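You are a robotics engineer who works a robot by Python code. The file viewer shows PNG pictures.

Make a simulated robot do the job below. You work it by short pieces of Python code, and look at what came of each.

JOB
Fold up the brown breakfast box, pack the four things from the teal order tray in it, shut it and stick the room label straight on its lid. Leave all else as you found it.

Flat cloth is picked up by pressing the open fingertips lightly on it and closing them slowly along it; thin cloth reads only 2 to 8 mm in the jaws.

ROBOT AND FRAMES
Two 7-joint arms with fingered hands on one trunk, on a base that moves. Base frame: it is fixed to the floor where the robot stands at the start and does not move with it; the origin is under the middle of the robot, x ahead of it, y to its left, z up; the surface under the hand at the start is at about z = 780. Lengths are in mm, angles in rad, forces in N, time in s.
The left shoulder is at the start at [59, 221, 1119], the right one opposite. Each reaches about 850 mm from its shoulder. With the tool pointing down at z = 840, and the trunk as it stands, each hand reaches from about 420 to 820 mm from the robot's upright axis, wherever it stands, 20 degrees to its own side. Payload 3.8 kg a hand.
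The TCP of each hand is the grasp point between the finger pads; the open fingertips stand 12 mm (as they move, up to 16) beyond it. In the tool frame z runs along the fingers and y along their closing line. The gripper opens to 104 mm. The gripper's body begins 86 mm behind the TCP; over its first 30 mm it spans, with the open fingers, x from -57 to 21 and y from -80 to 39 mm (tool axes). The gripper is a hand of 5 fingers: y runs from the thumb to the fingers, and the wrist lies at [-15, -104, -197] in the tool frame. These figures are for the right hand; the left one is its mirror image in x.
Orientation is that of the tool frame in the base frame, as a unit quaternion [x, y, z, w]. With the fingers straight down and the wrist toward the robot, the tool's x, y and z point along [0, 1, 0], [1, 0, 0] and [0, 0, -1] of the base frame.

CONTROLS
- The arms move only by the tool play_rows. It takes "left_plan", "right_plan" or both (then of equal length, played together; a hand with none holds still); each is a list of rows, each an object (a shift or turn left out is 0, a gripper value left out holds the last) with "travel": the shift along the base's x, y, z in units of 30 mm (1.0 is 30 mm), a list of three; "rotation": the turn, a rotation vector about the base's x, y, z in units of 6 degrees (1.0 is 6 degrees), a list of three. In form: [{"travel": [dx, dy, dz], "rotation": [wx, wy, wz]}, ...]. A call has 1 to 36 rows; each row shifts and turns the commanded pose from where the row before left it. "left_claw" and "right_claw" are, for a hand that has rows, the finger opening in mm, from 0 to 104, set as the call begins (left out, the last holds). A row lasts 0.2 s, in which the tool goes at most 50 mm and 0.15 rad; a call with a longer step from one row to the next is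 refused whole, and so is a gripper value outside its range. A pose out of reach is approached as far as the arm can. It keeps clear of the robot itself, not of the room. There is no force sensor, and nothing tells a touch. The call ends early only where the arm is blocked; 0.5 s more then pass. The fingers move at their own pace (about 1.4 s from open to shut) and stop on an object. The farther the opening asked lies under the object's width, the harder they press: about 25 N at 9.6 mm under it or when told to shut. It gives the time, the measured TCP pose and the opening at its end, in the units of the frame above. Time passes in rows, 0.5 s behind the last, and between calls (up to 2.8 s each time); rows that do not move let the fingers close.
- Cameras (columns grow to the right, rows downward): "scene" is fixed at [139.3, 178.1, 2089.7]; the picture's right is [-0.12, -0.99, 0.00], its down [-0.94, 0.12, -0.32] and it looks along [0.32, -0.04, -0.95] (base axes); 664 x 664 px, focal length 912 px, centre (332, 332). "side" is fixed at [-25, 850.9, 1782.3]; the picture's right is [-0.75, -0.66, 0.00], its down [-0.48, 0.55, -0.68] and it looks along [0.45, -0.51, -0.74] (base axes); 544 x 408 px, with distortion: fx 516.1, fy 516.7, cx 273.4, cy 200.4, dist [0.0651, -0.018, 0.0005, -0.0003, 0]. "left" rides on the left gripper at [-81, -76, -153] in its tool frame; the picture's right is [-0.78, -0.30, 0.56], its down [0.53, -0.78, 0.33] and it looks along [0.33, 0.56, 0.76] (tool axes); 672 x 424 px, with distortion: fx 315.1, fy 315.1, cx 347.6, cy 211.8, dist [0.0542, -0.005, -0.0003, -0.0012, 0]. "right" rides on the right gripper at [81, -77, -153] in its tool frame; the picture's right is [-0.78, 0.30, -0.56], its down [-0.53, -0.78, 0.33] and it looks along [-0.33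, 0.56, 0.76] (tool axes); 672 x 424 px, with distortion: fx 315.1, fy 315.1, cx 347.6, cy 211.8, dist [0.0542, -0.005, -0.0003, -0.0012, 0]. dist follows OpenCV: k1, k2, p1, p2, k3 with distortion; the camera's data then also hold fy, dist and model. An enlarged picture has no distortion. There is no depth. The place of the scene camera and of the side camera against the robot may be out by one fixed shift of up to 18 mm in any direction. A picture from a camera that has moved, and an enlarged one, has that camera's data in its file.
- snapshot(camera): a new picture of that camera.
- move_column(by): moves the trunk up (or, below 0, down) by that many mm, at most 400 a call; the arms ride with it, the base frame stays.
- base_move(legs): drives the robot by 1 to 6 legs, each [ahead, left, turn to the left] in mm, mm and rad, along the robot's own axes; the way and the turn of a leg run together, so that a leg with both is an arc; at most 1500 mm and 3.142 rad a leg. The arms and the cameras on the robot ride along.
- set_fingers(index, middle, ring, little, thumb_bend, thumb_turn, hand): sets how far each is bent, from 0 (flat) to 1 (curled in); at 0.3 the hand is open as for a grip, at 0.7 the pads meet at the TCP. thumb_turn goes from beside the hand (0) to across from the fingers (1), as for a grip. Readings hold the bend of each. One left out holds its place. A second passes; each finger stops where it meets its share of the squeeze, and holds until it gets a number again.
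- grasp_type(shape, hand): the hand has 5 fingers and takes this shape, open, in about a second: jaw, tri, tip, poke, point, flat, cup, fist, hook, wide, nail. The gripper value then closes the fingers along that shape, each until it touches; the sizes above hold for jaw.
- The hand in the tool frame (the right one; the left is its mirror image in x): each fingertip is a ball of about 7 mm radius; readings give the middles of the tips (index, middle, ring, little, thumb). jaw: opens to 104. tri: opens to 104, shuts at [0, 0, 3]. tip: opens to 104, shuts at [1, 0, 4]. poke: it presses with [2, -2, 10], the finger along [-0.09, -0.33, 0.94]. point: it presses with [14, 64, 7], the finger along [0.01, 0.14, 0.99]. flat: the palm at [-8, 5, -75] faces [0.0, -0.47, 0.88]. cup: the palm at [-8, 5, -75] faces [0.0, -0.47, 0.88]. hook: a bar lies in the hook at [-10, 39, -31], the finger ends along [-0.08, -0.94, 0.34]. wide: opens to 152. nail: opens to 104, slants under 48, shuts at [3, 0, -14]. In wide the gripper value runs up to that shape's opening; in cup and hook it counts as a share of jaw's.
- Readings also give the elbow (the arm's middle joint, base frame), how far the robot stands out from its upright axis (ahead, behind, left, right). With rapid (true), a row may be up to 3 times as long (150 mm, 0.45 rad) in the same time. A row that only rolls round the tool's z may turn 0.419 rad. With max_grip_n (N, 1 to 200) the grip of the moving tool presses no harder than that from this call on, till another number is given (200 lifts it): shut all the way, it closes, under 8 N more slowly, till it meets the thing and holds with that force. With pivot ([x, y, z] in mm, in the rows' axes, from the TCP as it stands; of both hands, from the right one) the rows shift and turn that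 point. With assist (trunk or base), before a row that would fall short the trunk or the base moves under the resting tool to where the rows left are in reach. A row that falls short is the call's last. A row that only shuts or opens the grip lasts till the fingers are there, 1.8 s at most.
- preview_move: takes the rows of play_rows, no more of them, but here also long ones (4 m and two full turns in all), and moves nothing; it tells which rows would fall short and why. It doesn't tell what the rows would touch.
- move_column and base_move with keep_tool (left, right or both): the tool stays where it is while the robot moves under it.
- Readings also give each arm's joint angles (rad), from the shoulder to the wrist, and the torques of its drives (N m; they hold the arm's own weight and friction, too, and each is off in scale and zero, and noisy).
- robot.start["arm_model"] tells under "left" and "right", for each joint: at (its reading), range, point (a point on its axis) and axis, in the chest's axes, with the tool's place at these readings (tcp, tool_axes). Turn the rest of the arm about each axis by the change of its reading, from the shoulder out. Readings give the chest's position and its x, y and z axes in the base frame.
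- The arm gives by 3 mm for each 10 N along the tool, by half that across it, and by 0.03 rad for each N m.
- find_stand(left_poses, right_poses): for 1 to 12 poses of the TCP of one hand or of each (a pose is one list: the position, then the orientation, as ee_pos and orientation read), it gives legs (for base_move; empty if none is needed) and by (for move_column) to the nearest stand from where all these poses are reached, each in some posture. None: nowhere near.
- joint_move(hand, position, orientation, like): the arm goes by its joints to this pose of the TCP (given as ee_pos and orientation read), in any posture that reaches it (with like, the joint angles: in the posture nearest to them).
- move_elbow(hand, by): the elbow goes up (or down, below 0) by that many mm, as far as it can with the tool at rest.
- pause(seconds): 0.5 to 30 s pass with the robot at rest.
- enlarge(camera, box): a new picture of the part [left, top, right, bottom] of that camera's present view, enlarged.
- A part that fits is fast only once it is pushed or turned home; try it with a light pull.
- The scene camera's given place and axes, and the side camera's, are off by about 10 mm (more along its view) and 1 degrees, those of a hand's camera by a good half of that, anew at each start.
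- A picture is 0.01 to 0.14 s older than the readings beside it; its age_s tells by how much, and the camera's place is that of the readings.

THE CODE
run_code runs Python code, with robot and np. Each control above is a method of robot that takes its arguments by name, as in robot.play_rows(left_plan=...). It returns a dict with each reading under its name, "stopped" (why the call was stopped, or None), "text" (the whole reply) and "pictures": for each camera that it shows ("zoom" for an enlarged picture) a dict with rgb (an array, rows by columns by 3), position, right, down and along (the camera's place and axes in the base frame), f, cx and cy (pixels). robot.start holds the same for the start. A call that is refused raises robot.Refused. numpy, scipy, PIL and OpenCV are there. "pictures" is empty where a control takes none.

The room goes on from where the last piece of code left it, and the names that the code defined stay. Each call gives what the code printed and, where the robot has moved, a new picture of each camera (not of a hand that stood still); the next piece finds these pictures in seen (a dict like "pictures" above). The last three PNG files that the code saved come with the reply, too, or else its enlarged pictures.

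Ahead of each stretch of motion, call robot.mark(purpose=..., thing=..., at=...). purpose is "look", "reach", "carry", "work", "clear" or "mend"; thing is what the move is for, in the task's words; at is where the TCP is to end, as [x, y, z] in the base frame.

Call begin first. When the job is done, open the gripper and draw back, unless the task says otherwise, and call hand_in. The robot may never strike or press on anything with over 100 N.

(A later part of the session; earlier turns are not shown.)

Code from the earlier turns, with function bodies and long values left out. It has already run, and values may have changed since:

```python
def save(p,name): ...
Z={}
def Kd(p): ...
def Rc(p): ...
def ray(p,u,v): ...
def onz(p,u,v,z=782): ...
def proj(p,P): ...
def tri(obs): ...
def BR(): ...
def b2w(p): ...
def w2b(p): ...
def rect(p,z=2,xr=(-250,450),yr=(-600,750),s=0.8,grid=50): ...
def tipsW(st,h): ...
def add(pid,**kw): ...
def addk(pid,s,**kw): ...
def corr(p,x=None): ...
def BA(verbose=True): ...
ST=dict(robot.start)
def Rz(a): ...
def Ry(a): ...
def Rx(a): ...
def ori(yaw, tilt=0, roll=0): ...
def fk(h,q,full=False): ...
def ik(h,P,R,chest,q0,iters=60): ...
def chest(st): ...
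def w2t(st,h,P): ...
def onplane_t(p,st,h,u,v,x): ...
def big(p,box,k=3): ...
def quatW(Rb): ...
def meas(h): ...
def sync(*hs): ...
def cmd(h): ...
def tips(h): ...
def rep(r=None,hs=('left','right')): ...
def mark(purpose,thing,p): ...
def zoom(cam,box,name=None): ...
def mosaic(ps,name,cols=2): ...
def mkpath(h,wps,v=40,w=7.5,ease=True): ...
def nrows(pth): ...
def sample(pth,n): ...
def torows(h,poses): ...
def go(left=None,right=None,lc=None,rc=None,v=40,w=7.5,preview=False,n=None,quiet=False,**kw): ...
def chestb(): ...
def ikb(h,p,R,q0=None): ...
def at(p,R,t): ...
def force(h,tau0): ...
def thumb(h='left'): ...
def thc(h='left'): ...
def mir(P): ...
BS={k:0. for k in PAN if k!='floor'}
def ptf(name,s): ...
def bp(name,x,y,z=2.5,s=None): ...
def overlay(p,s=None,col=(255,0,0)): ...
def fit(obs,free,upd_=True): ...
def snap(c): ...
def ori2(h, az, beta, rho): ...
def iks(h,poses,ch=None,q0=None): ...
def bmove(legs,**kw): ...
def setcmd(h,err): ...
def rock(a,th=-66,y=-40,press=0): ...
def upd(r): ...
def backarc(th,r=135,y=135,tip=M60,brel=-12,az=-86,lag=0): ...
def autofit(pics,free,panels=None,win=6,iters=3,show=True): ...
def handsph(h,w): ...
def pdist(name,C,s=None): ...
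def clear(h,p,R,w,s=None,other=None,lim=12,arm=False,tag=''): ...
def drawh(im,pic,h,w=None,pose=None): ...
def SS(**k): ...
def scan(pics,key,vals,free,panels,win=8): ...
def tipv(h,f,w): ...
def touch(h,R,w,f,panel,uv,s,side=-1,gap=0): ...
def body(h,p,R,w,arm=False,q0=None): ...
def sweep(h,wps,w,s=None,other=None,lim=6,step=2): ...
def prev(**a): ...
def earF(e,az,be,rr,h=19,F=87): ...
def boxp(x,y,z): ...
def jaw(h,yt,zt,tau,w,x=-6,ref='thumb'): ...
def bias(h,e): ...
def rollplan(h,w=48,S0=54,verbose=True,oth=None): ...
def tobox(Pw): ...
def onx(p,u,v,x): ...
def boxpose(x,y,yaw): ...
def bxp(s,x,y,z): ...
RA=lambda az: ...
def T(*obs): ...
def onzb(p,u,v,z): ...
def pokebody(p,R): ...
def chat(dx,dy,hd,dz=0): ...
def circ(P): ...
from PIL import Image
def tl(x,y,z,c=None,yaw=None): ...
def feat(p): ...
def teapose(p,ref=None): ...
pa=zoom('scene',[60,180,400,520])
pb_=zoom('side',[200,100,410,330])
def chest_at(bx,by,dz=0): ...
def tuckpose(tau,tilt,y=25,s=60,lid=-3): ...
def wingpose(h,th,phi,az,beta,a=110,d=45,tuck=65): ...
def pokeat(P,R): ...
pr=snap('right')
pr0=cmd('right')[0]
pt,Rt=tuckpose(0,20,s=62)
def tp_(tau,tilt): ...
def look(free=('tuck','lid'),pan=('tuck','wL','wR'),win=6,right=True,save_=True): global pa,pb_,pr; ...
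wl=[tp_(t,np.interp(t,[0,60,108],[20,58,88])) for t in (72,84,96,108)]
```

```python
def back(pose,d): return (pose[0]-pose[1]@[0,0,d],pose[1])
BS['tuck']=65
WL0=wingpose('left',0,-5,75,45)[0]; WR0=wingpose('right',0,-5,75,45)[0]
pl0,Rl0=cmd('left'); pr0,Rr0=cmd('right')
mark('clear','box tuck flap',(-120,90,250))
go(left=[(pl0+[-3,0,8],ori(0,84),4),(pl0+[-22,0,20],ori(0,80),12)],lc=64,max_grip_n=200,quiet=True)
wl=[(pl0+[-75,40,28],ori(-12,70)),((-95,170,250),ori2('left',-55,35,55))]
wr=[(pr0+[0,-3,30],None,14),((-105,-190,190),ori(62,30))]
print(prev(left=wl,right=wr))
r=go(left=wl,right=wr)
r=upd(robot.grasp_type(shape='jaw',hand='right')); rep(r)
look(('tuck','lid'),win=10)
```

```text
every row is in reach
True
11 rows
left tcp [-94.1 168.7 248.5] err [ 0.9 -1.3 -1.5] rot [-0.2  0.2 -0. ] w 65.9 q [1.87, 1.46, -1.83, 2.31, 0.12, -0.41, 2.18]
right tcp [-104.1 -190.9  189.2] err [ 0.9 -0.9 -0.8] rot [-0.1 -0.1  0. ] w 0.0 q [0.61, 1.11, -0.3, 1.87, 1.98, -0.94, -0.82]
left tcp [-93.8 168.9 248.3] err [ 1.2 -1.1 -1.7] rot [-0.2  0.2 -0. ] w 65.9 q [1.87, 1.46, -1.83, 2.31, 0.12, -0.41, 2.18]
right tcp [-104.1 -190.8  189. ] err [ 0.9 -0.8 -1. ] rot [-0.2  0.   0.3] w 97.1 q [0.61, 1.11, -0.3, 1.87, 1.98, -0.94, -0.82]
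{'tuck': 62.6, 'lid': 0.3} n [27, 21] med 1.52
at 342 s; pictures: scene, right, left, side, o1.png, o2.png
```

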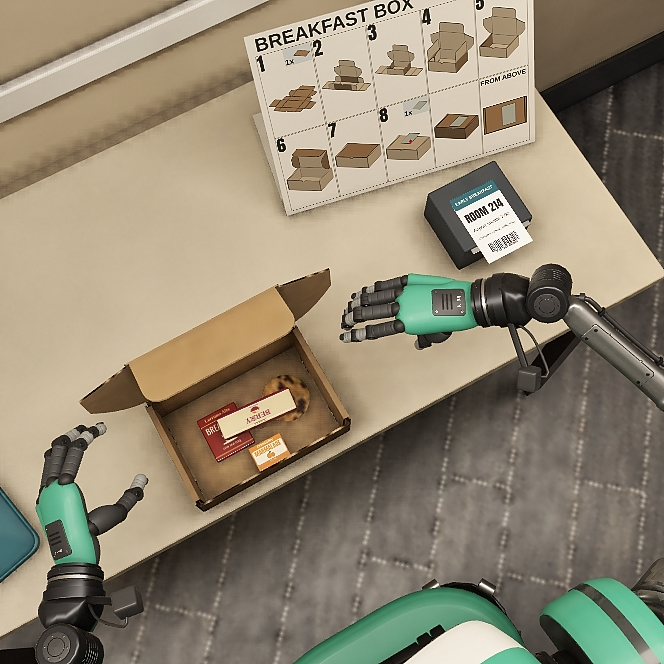

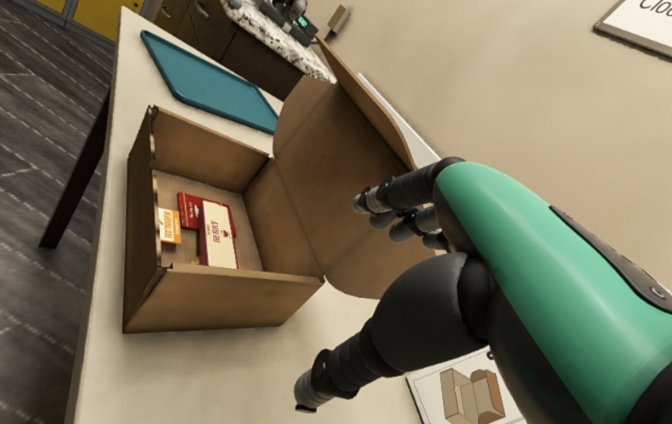

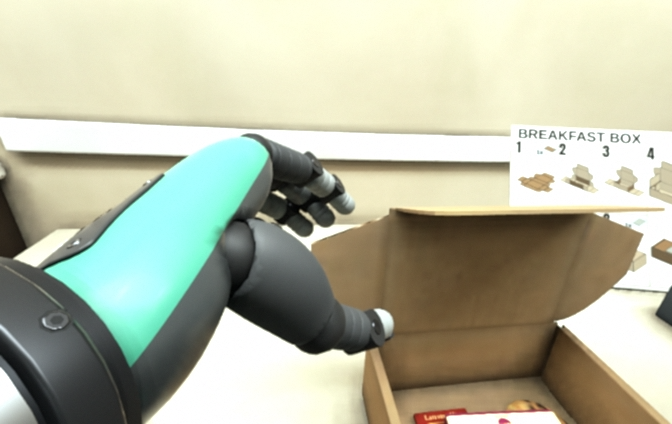

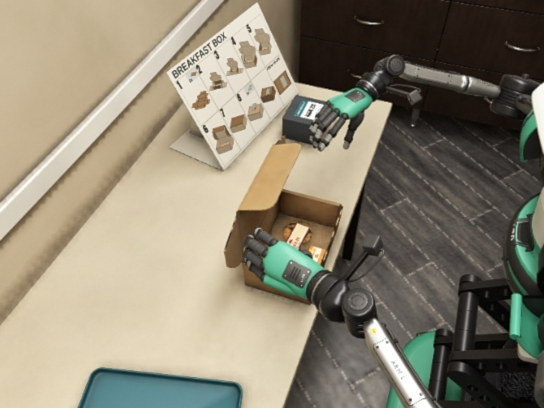

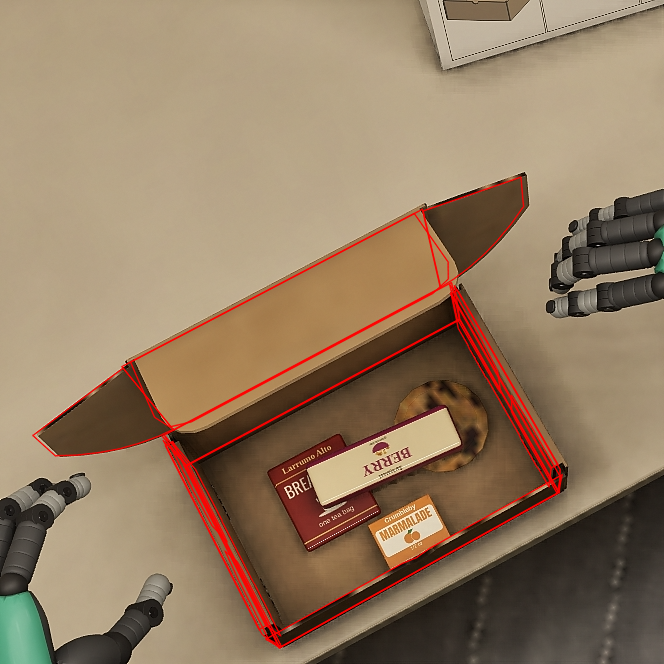

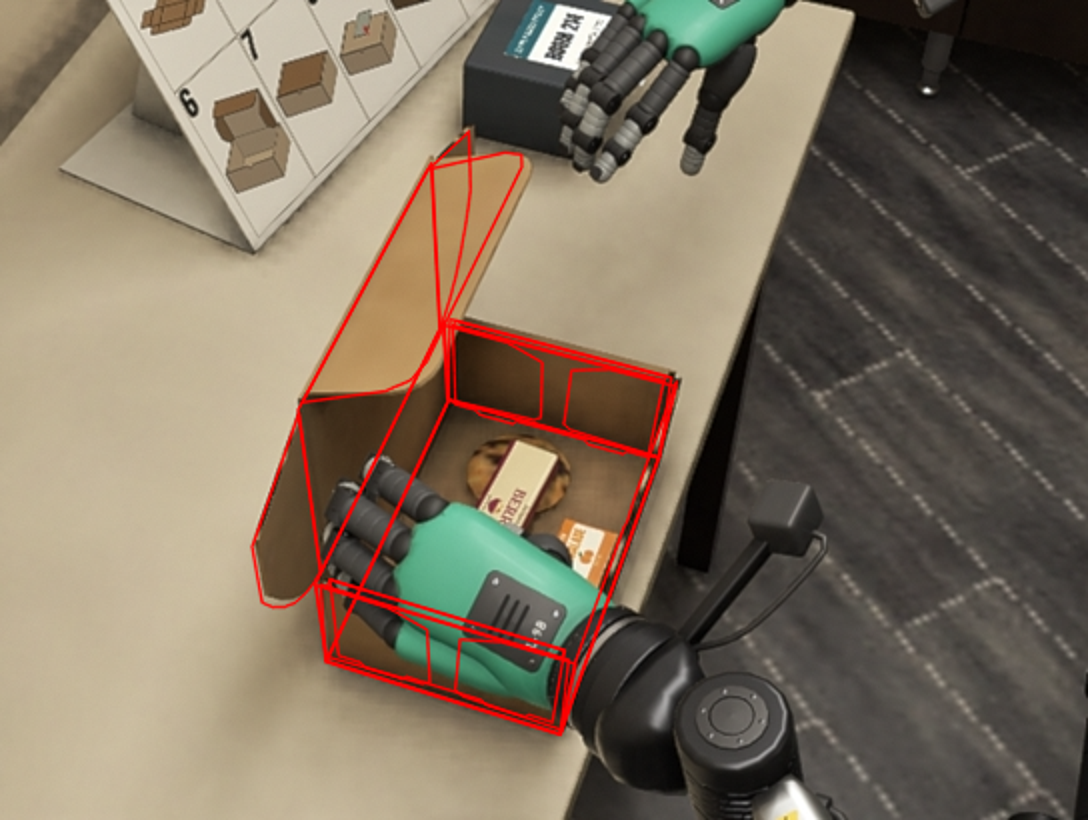

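```python
pl=zoom('left',[300,170,672,424]); pr=zoom('right',[100,20,470,350])
autofit([pa,pb_,pl,pr],['x','y','yaw','lid','tuck','wL','wR'],['F','tuck','wL','wR','IL','IR'],6)
Image.fromarray(overlay(pl)).resize((1344,844)).save('o1.png'); Image.fromarray(overlay(pr)).resize((1344,844)).save('o2.png'); Image.fromarray(overlay(pa)).resize((1328,1328)).save('o3.png')
```

```text
{'x': -81.3, 'y': 8.5, 'yaw': 0.7, 'lid': -0.5, 'tuck': 69.9, 'wL': -0.9, 'wR': -3.5} n [51, 37, 30, 40] med 0.78
at 342 s; pictures: o1.png, o2.png, o3.png
```

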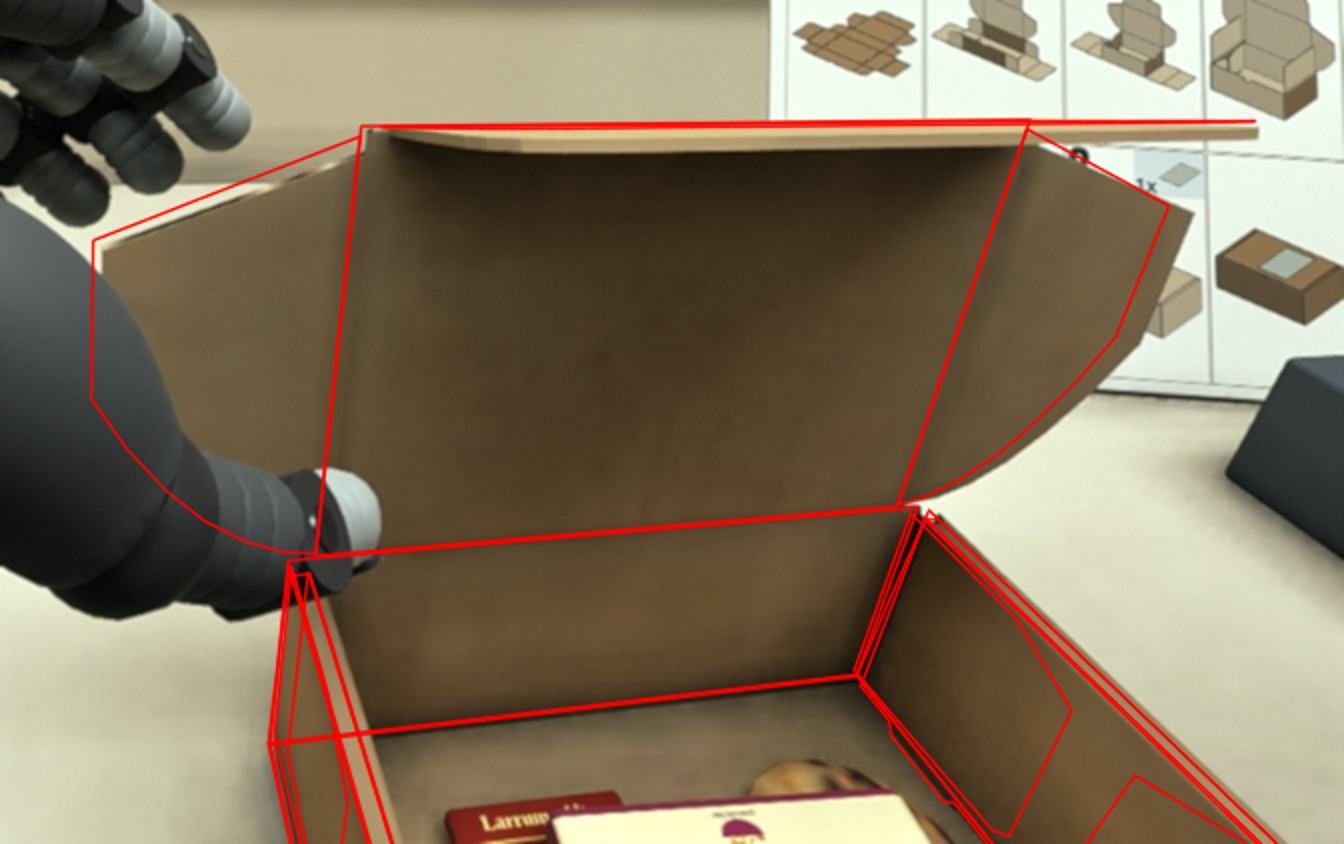

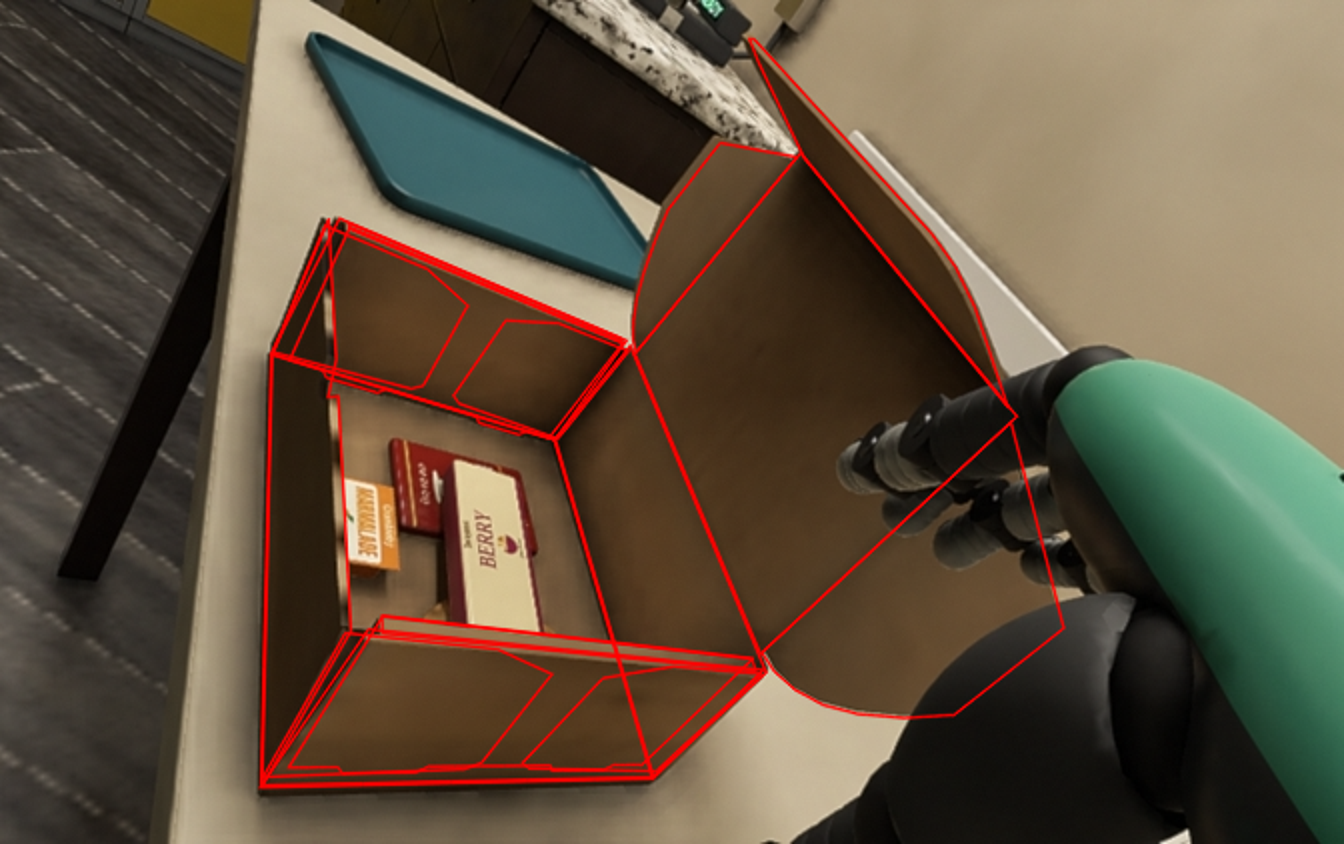

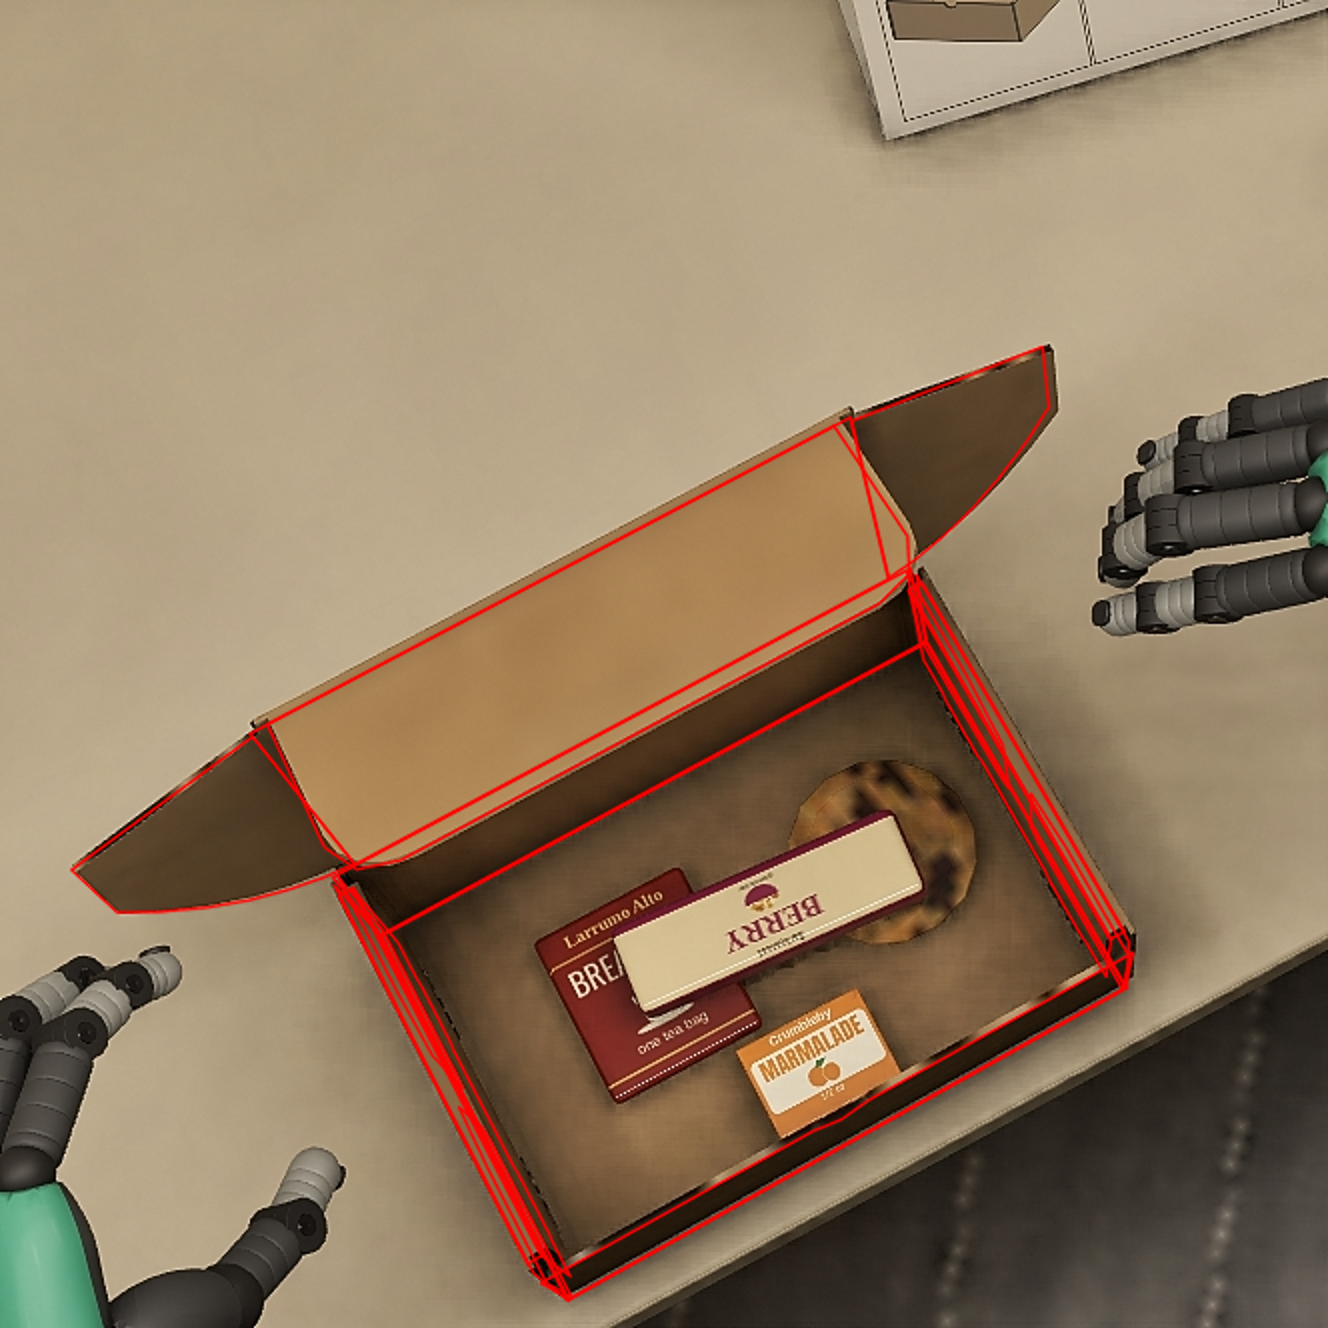

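```python
BS.update(y=7,x=-80.5,wR=-1.5,wL=-0.5,lid=-1.2,tuck=69)
PH0=BS['lid']-(90-BS['B']); print(PH0)
def WP(h,th,phi,az,beta,a=110,d=46): return wingpose(h,th,phi,az,beta,a,d,69)
WL0=WP('left',0,PH0,75,45)[0]; WR0=WP('right',0,PH0,75,45)[0]
wl=[back(WL0,75),back(WL0,35)+(25,),WL0+(14,)]
wr=[back(WR0,75),back(WR0,35)+(25,),WR0+(14,)]
sweep('left',wl,[66,44],lim=14); sweep('right',wr,[97,44],lim=14)
print(prev(left=wl,right=wr))
```

```text
-4.2
sweep left 9 {}
sweep right 16 {'wR': (12, 'middletip', 13)}
every row is in reach
True
at 342 s; pictures: scene, side
```

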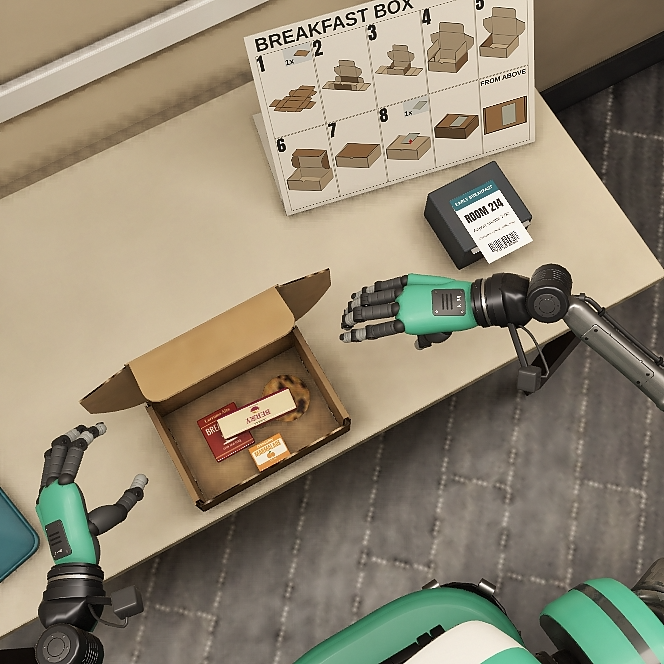

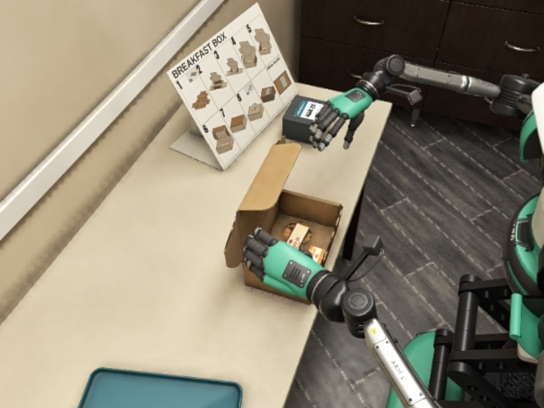

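```python
mark('reach','box lid wings',WL0[0])
wr=[(back(WR0,85)[0]+[-8,0,0],WR0[1]),back(WR0,35)+(25,),WR0+(14,)]
r=go(left=wl,right=wr,lc=44,rc=44)
pl=snap('left'); pr=snap('right')
Image.fromarray(overlay(pl)).resize((1344,848)).save('o1.png'); Image.fromarray(overlay(pr)).resize((1344,848)).save('o2.png')
```

```text
17 rows
left tcp [  7.  162.8 195.7] err [-0.5 -1.6 -0.7] rot [-0.4  0.2  0.2] w 42.8 q [2.13, 1.0, -2.09, 1.76, 1.31, -0.41, 1.55]
right tcp [  14.3 -150.1  197.5] err [ 2.8 -2.   1.1] rot [ 0.1 -0.3  0. ] w 44.7 q [1.05, 0.89, -0.71, 1.74, 1.08, -0.93, 1.15]
at 346 s; pictures: scene, right, left, side, o1.png, o2.png
```

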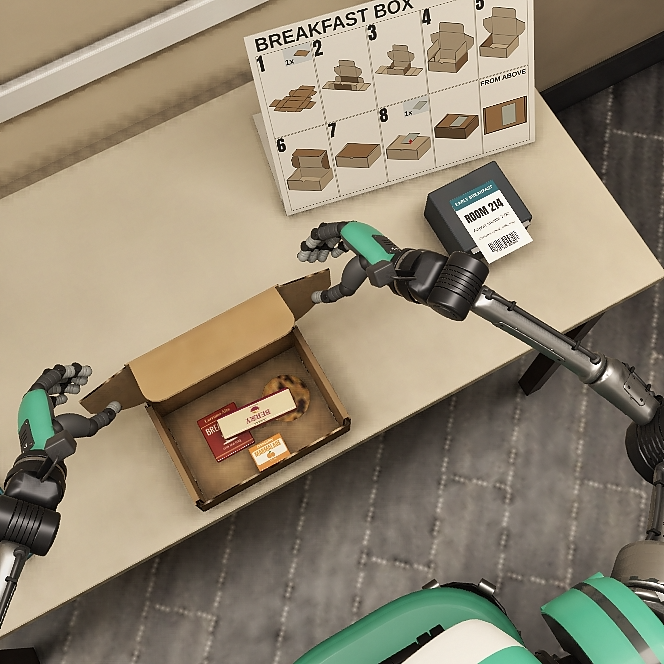

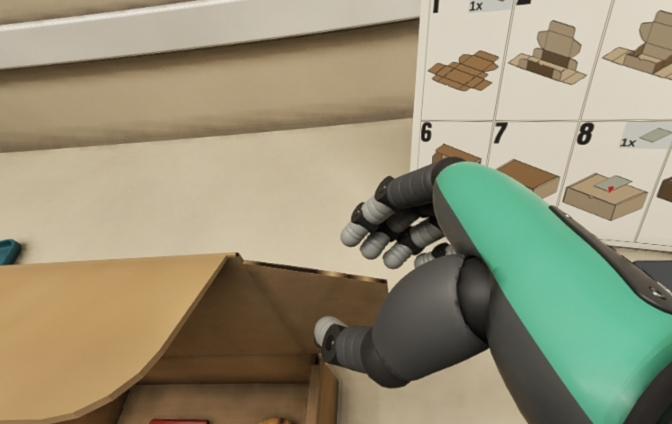

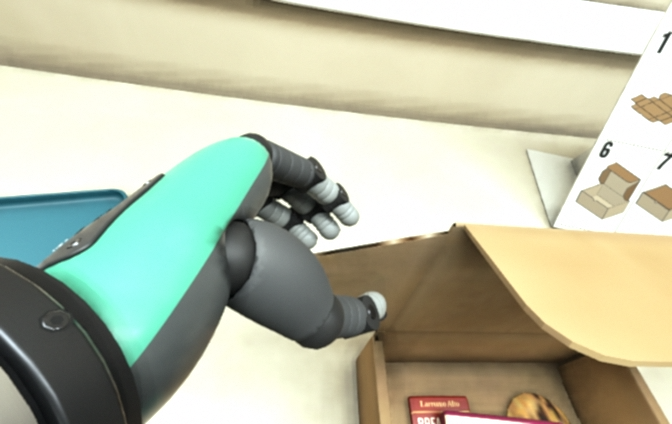

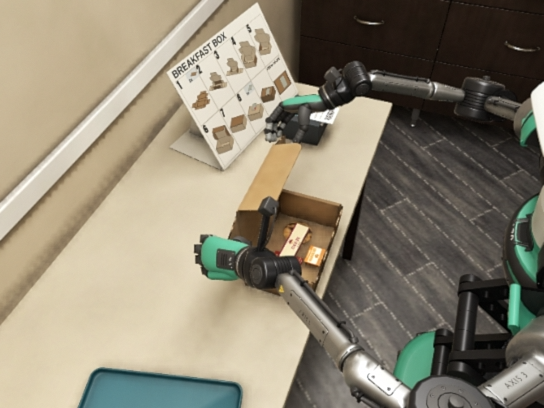

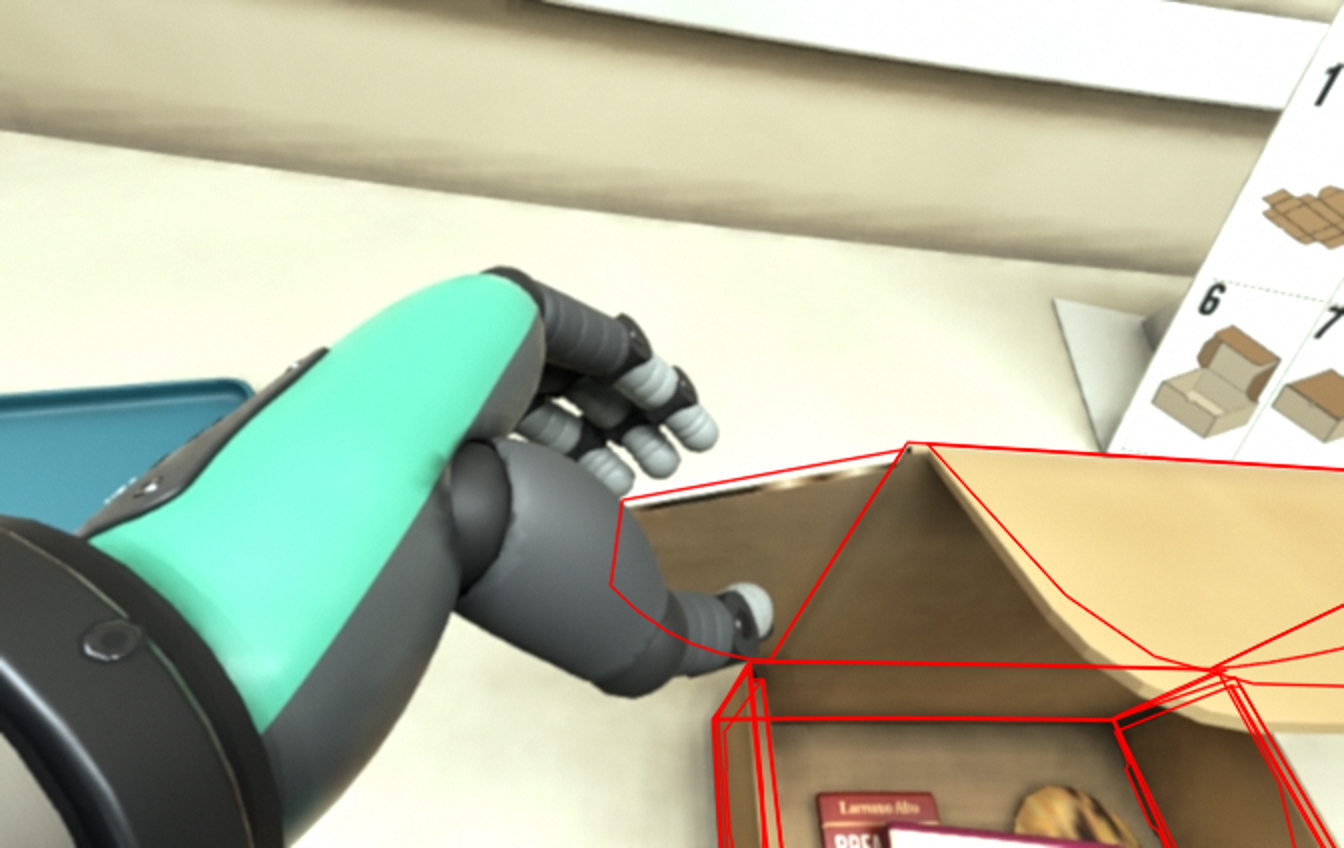

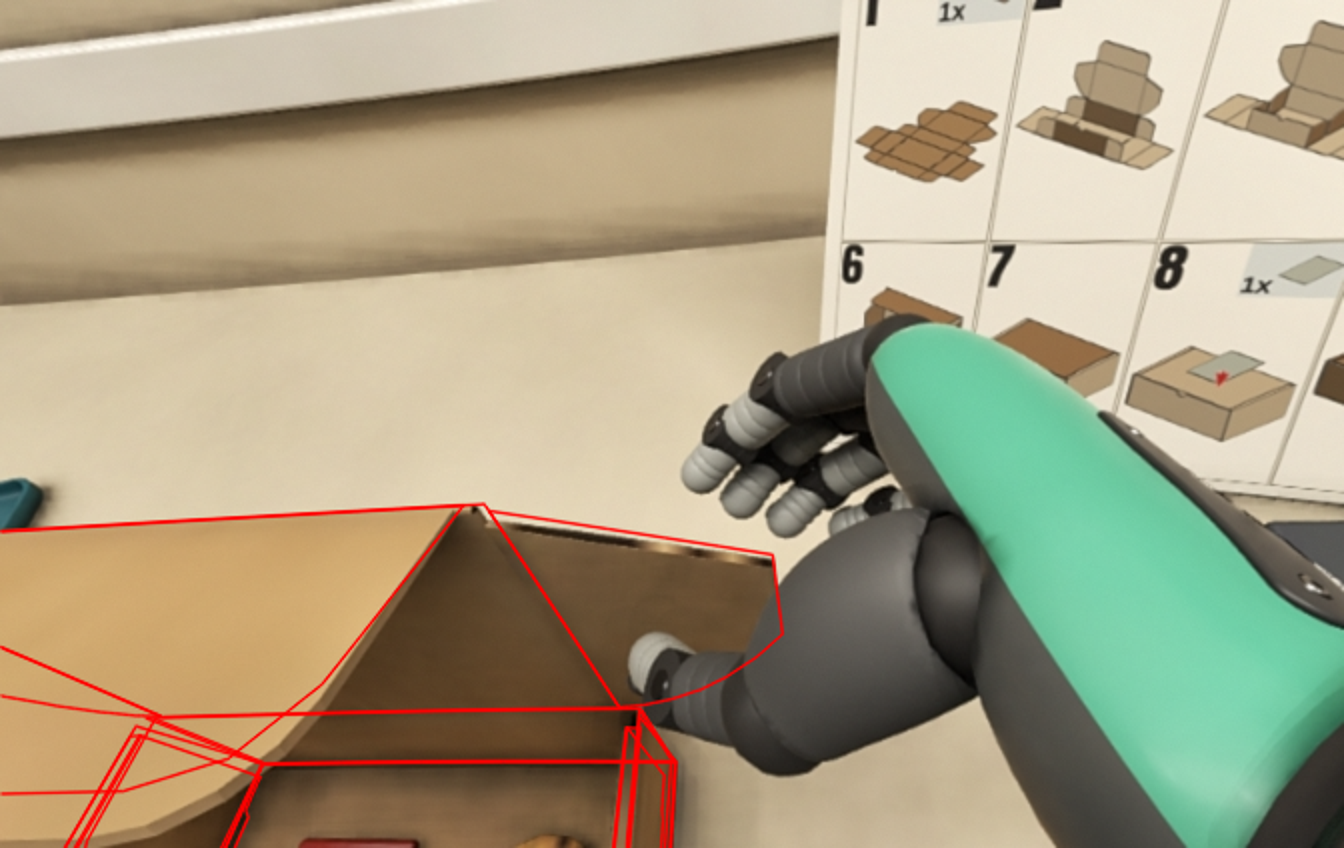

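```python
b0=dict(BS); autofit([pl,pr],['lid','tuck'],['tuck','wL','wR'],8); tk=BS['tuck']; BS.update(b0); BS['tuck']=tk
OFF={'left':np.array([-1.,1,-1.]),'right':np.array([-3.5,1.5,-2.])}
def azf(th): return np.interp(th,[0,20,45,70,92,100],[75,58,42,31,25,25])
def wp_(h,th,phi,beta=45,v=12):
    (p,R),_=WP(h,th,phi,azf(th),beta); return (p+OFF[h],R,v)
r=go(left=[wp_('left',0,PH0)],right=[wp_('right',0,PH0)],lc=0,rc=0,n=5,max_grip_n=14)
print(tips('left'),tips('right'))
mark('work','box lid wings',wp_('left',92,PH0)[0])
ths=(9,18,27,36)
r=go(left=[wp_('left',t,PH0) for t in ths],right=[wp_('right',t,PH0) for t in ths],w=6)
BS.update(wL=36,wR=36); look(('x','y','yaw','lid','wL','wR'),('F','tuck','wL','wR','IL','IR'))
```

```text
{'lid': 0.3, 'tuck': 71.4} n [8, 8] med 0.45
5 rows
left tcp [  6.  162.5 192.8] err [-0.5 -2.9 -2.6] rot [-0.4 -0.  -0. ] w 0.0 q [2.12, 1.0, -2.09, 1.77, 1.3, -0.41, 1.56]
right tcp [   8.7 -148.9  194.3] err [ 0.8 -2.3 -0.1] rot [-0.  -0.3 -0. ] w 2.0 q [1.03, 0.9, -0.71, 1.76, 1.07, -0.92, 1.16]
[[ 11.7 157.1 195.1]
 [  8.4 168.  182.2]
 [  6.  182.1 173.2]
 [ -2.  199.8 171. ]
 [ -1.  158.1 192.2]] [[  14.3 -144.6  195.9]
 [  12.4 -154.5  184.1]
 [   9.7 -168.8  175.2]
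 [   1.7 -187.5  171.9]
 [   0.8 -145.9  192.8]]
6 rows
left tcp [-23.1 155.5 197.3] err [-1.7 -0.4 -0.1] rot [-0.2 -0.  -0.1] w 0.0 q [2.01, 0.98, -1.94, 2.05, 0.66, -1.01, 2.45]
right tcp [ -21.  -140.6  196.5] err [-0.9 -2.8  0.1] rot [ 0.1 -0.2 -0.1] w 0.1 q [0.95, 0.83, -0.74, 2.05, 0.45, -1.31, 1.89]
{'x': -87.7, 'y': 9.3, 'yaw': -0.6, 'lid': -2.9, 'wL': 35.5, 'wR': 31.0} n [61, 34] med 0.79
at 351 s; pictures: scene, right, left, side, o1.png, o2.png
```

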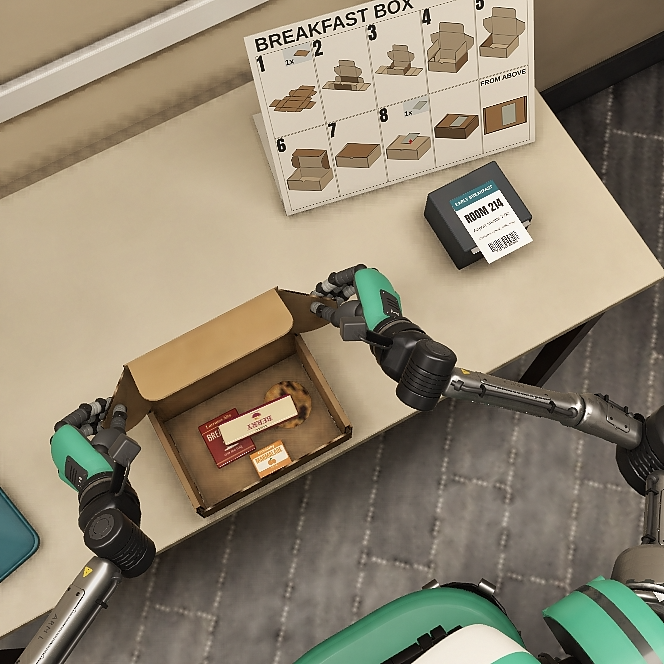

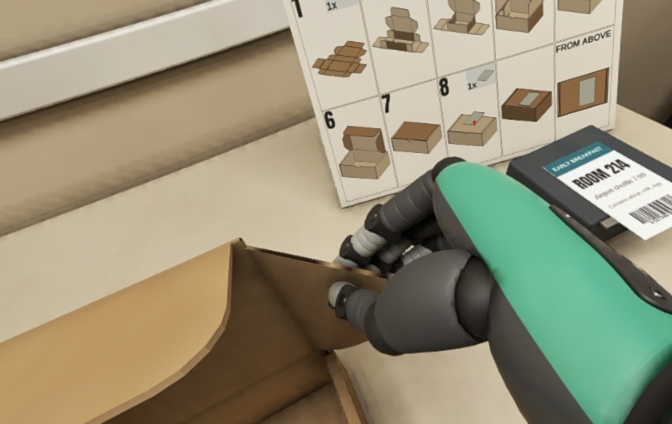

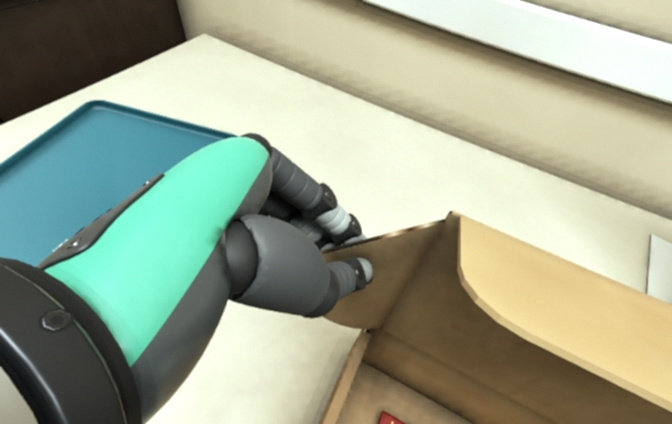

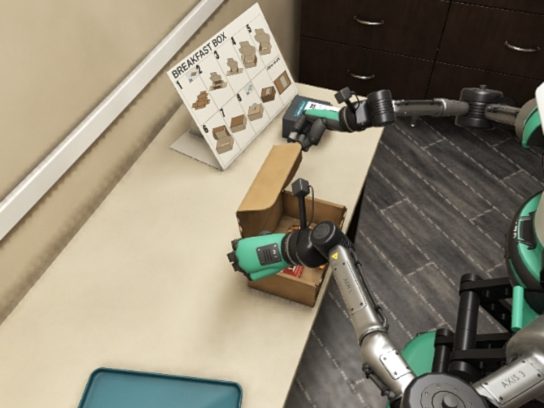

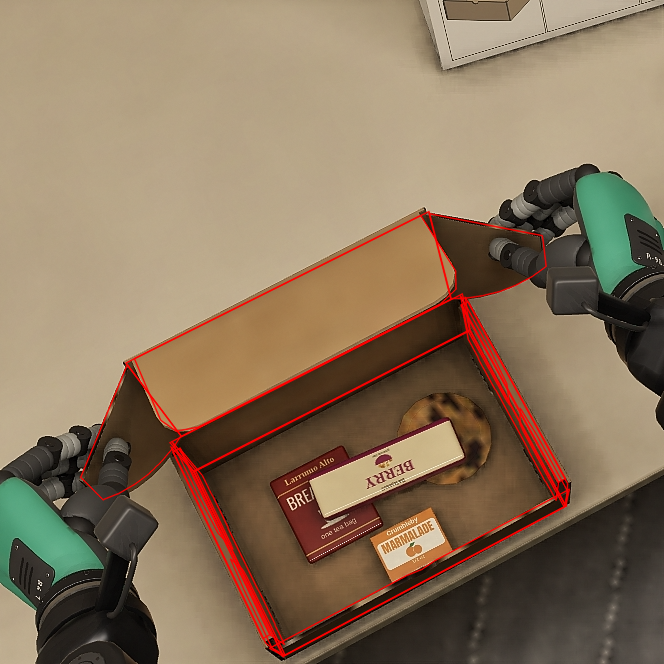

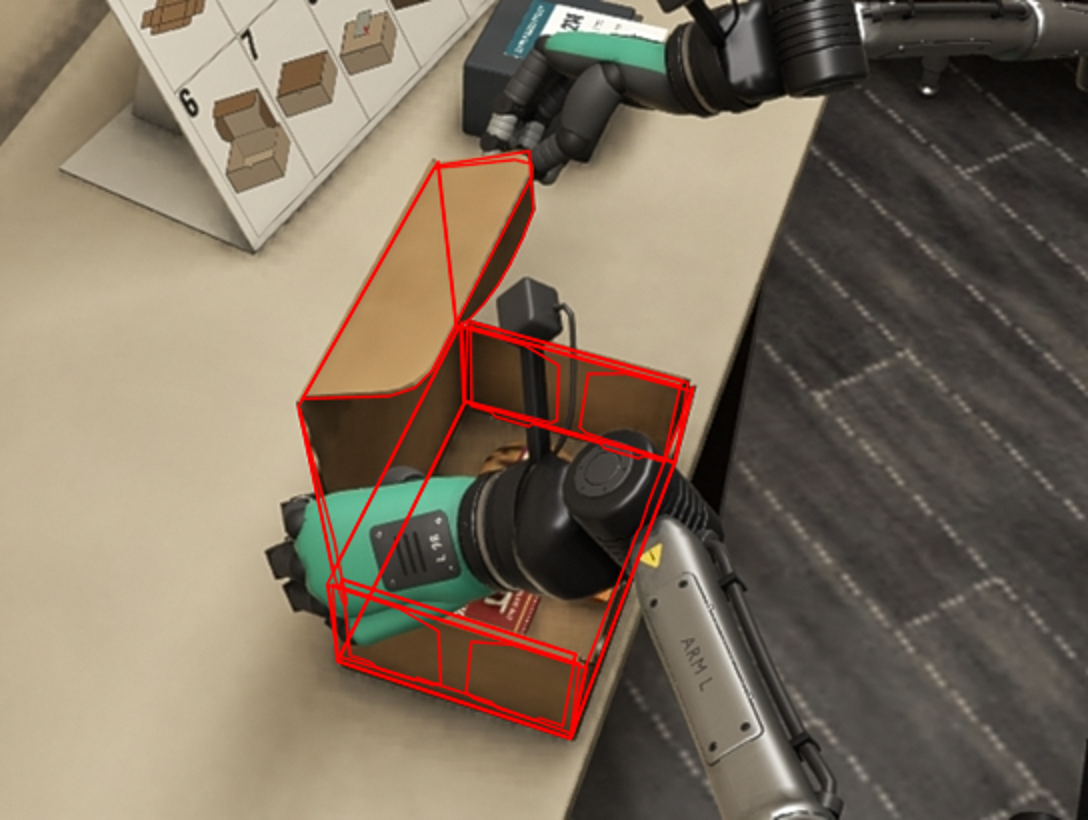

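```python
REF=dict(BS); REF.update(x=-80.5,y=7,yaw=0.7)
def wp_(h,th,phi,beta=45,v=12,dx=0,dz=0):
    global BS
    cur=dict(BS); BS.update(x=REF['x'],y=REF['y'],yaw=REF['yaw'])
    (p,R),_=WP(h,th,phi,azf(th),beta); BS.update(cur); return (p+OFF[h]+[dx,0,dz],R,v)
seq=[(t,PH0,45) for t in (48,60,72,84,96)]+[(96,ph,np.interp(ph,[PH0,42],[45,8])) for ph in (5,15,25,34,42)]
A={h:[wp_(h,*s) for s in seq] for h in ('left','right')}
print(prev(**A))
print(w2b(ST['left_elbow']),w2b(ST['right_elbow']))
iks('left',[a[:2] for a in A['left'][::2]])
```

```text
every row is in reach
True
[-394.7  456.9  384.2] [-402.7 -417.3  212.6]
[-28.5 149.1 197.9] [1.12, 0.83, -0.95, 2.07, 0.4, -1.44, 2.13] 0.0 0.0 elbow [-389.5  427.   236.9] wrist [-210.7  165.5  326.8]
[-38.2 132.1 198.6] [0.79, 0.39, -0.6, 2.06, -0.07, -1.73, 1.88] 0.0 0.0 elbow [-392.1  321.9  136.5] wrist [-220.4  115.9  327.5]
[-40.1 112.9 198.8] [0.62, -0.04, -0.43, 2.01, -0.52, -1.7, 1.6] 0.0 0.0 elbow [-420.2  202.8   97.3] wrist [-220.    79.4  327.7]
[-75.7 112.7 179.4] [0.31, 0.04, -0.48, 2.21, -0.63, -1.4, 1.83] 0.0 0.0 elbow [-503.8  225.8   61.4] wrist [-281.8   91.1  263.9]
[-102.8  112.5  149.8] [-0.0, 0.05, -0.46, 2.24, -0.89, -0.96, 2.16] 0.0 0.0 elbow [-596.   228.    53.8] wrist [-323.4   97.4  184.3]
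at 351 s; pictures: scene, side
```

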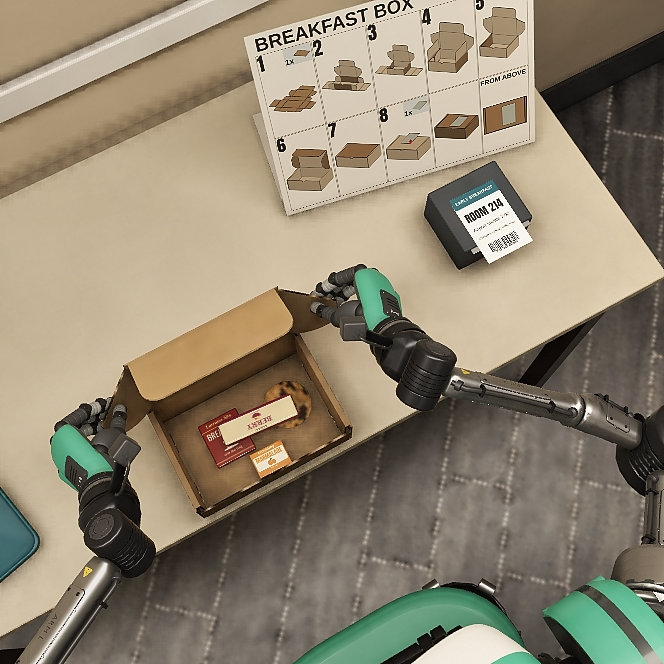

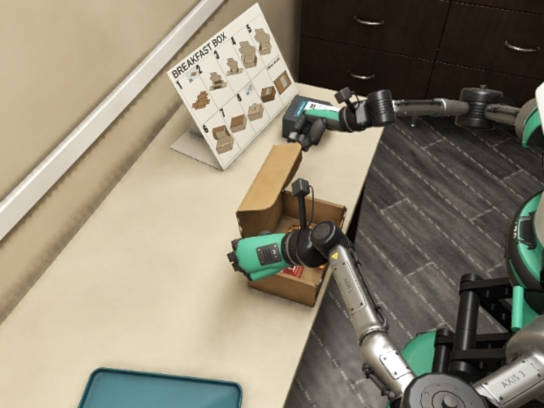

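```python
ths=(48,60,72,84,94)
r=go(left=[wp_('left',t,PH0,v=7,dx=3*(t-36)/58) for t in ths],right=[wp_('right',t,PH0,v=7,dx=3*(t-36)/58) for t in ths],w=4)
BS.update(wL=92,wR=92); look(('x','y','yaw','lid'),('F','tuck','IL','IR'))
pl=snap('left'); pr=snap('right'); print(tobox(tipsW(ST,'left')),tobox(tipsW(ST,'right')))
```

```text
9 rows
left tcp [-36.9 114.2 197.5] err [ 0.4 -0.3 -1.3] rot [-0.2 -0.4  0.8] w 0.5 q [1.96, 0.64, -1.87, 2.0, 0.71, -1.56, 2.87]
right tcp [ -37.4 -103.6  197.4] err [-0.2 -6.6 -0.4] rot [-0.  -0.2 -0.9] w 0.2 q [1.04, 0.52, -0.91, 2.02, 0.09, -1.82, 2.22]
{'x': -88.7, 'y': 12.1, 'yaw': 0.8, 'lid': -5.0} n [21, 28] med 0.46
[[ 63.5 106.  198.7]
 [ 50.  107.3 186.9]
 [ 36.9 112.2 178. ]
 [ 19.6 119.1 175.7]
 [ 53.   92.  196.8]] [[  59.3 -121.1  198.4]
 [  45.  -122.2  186.9]
 [  34.6 -129.2  178.6]
 [  15.  -134.7  174.9]
 [  49.2 -106.8  196.6]]
at 353 s; pictures: scene, right, left, side, o1.png, o2.png
```

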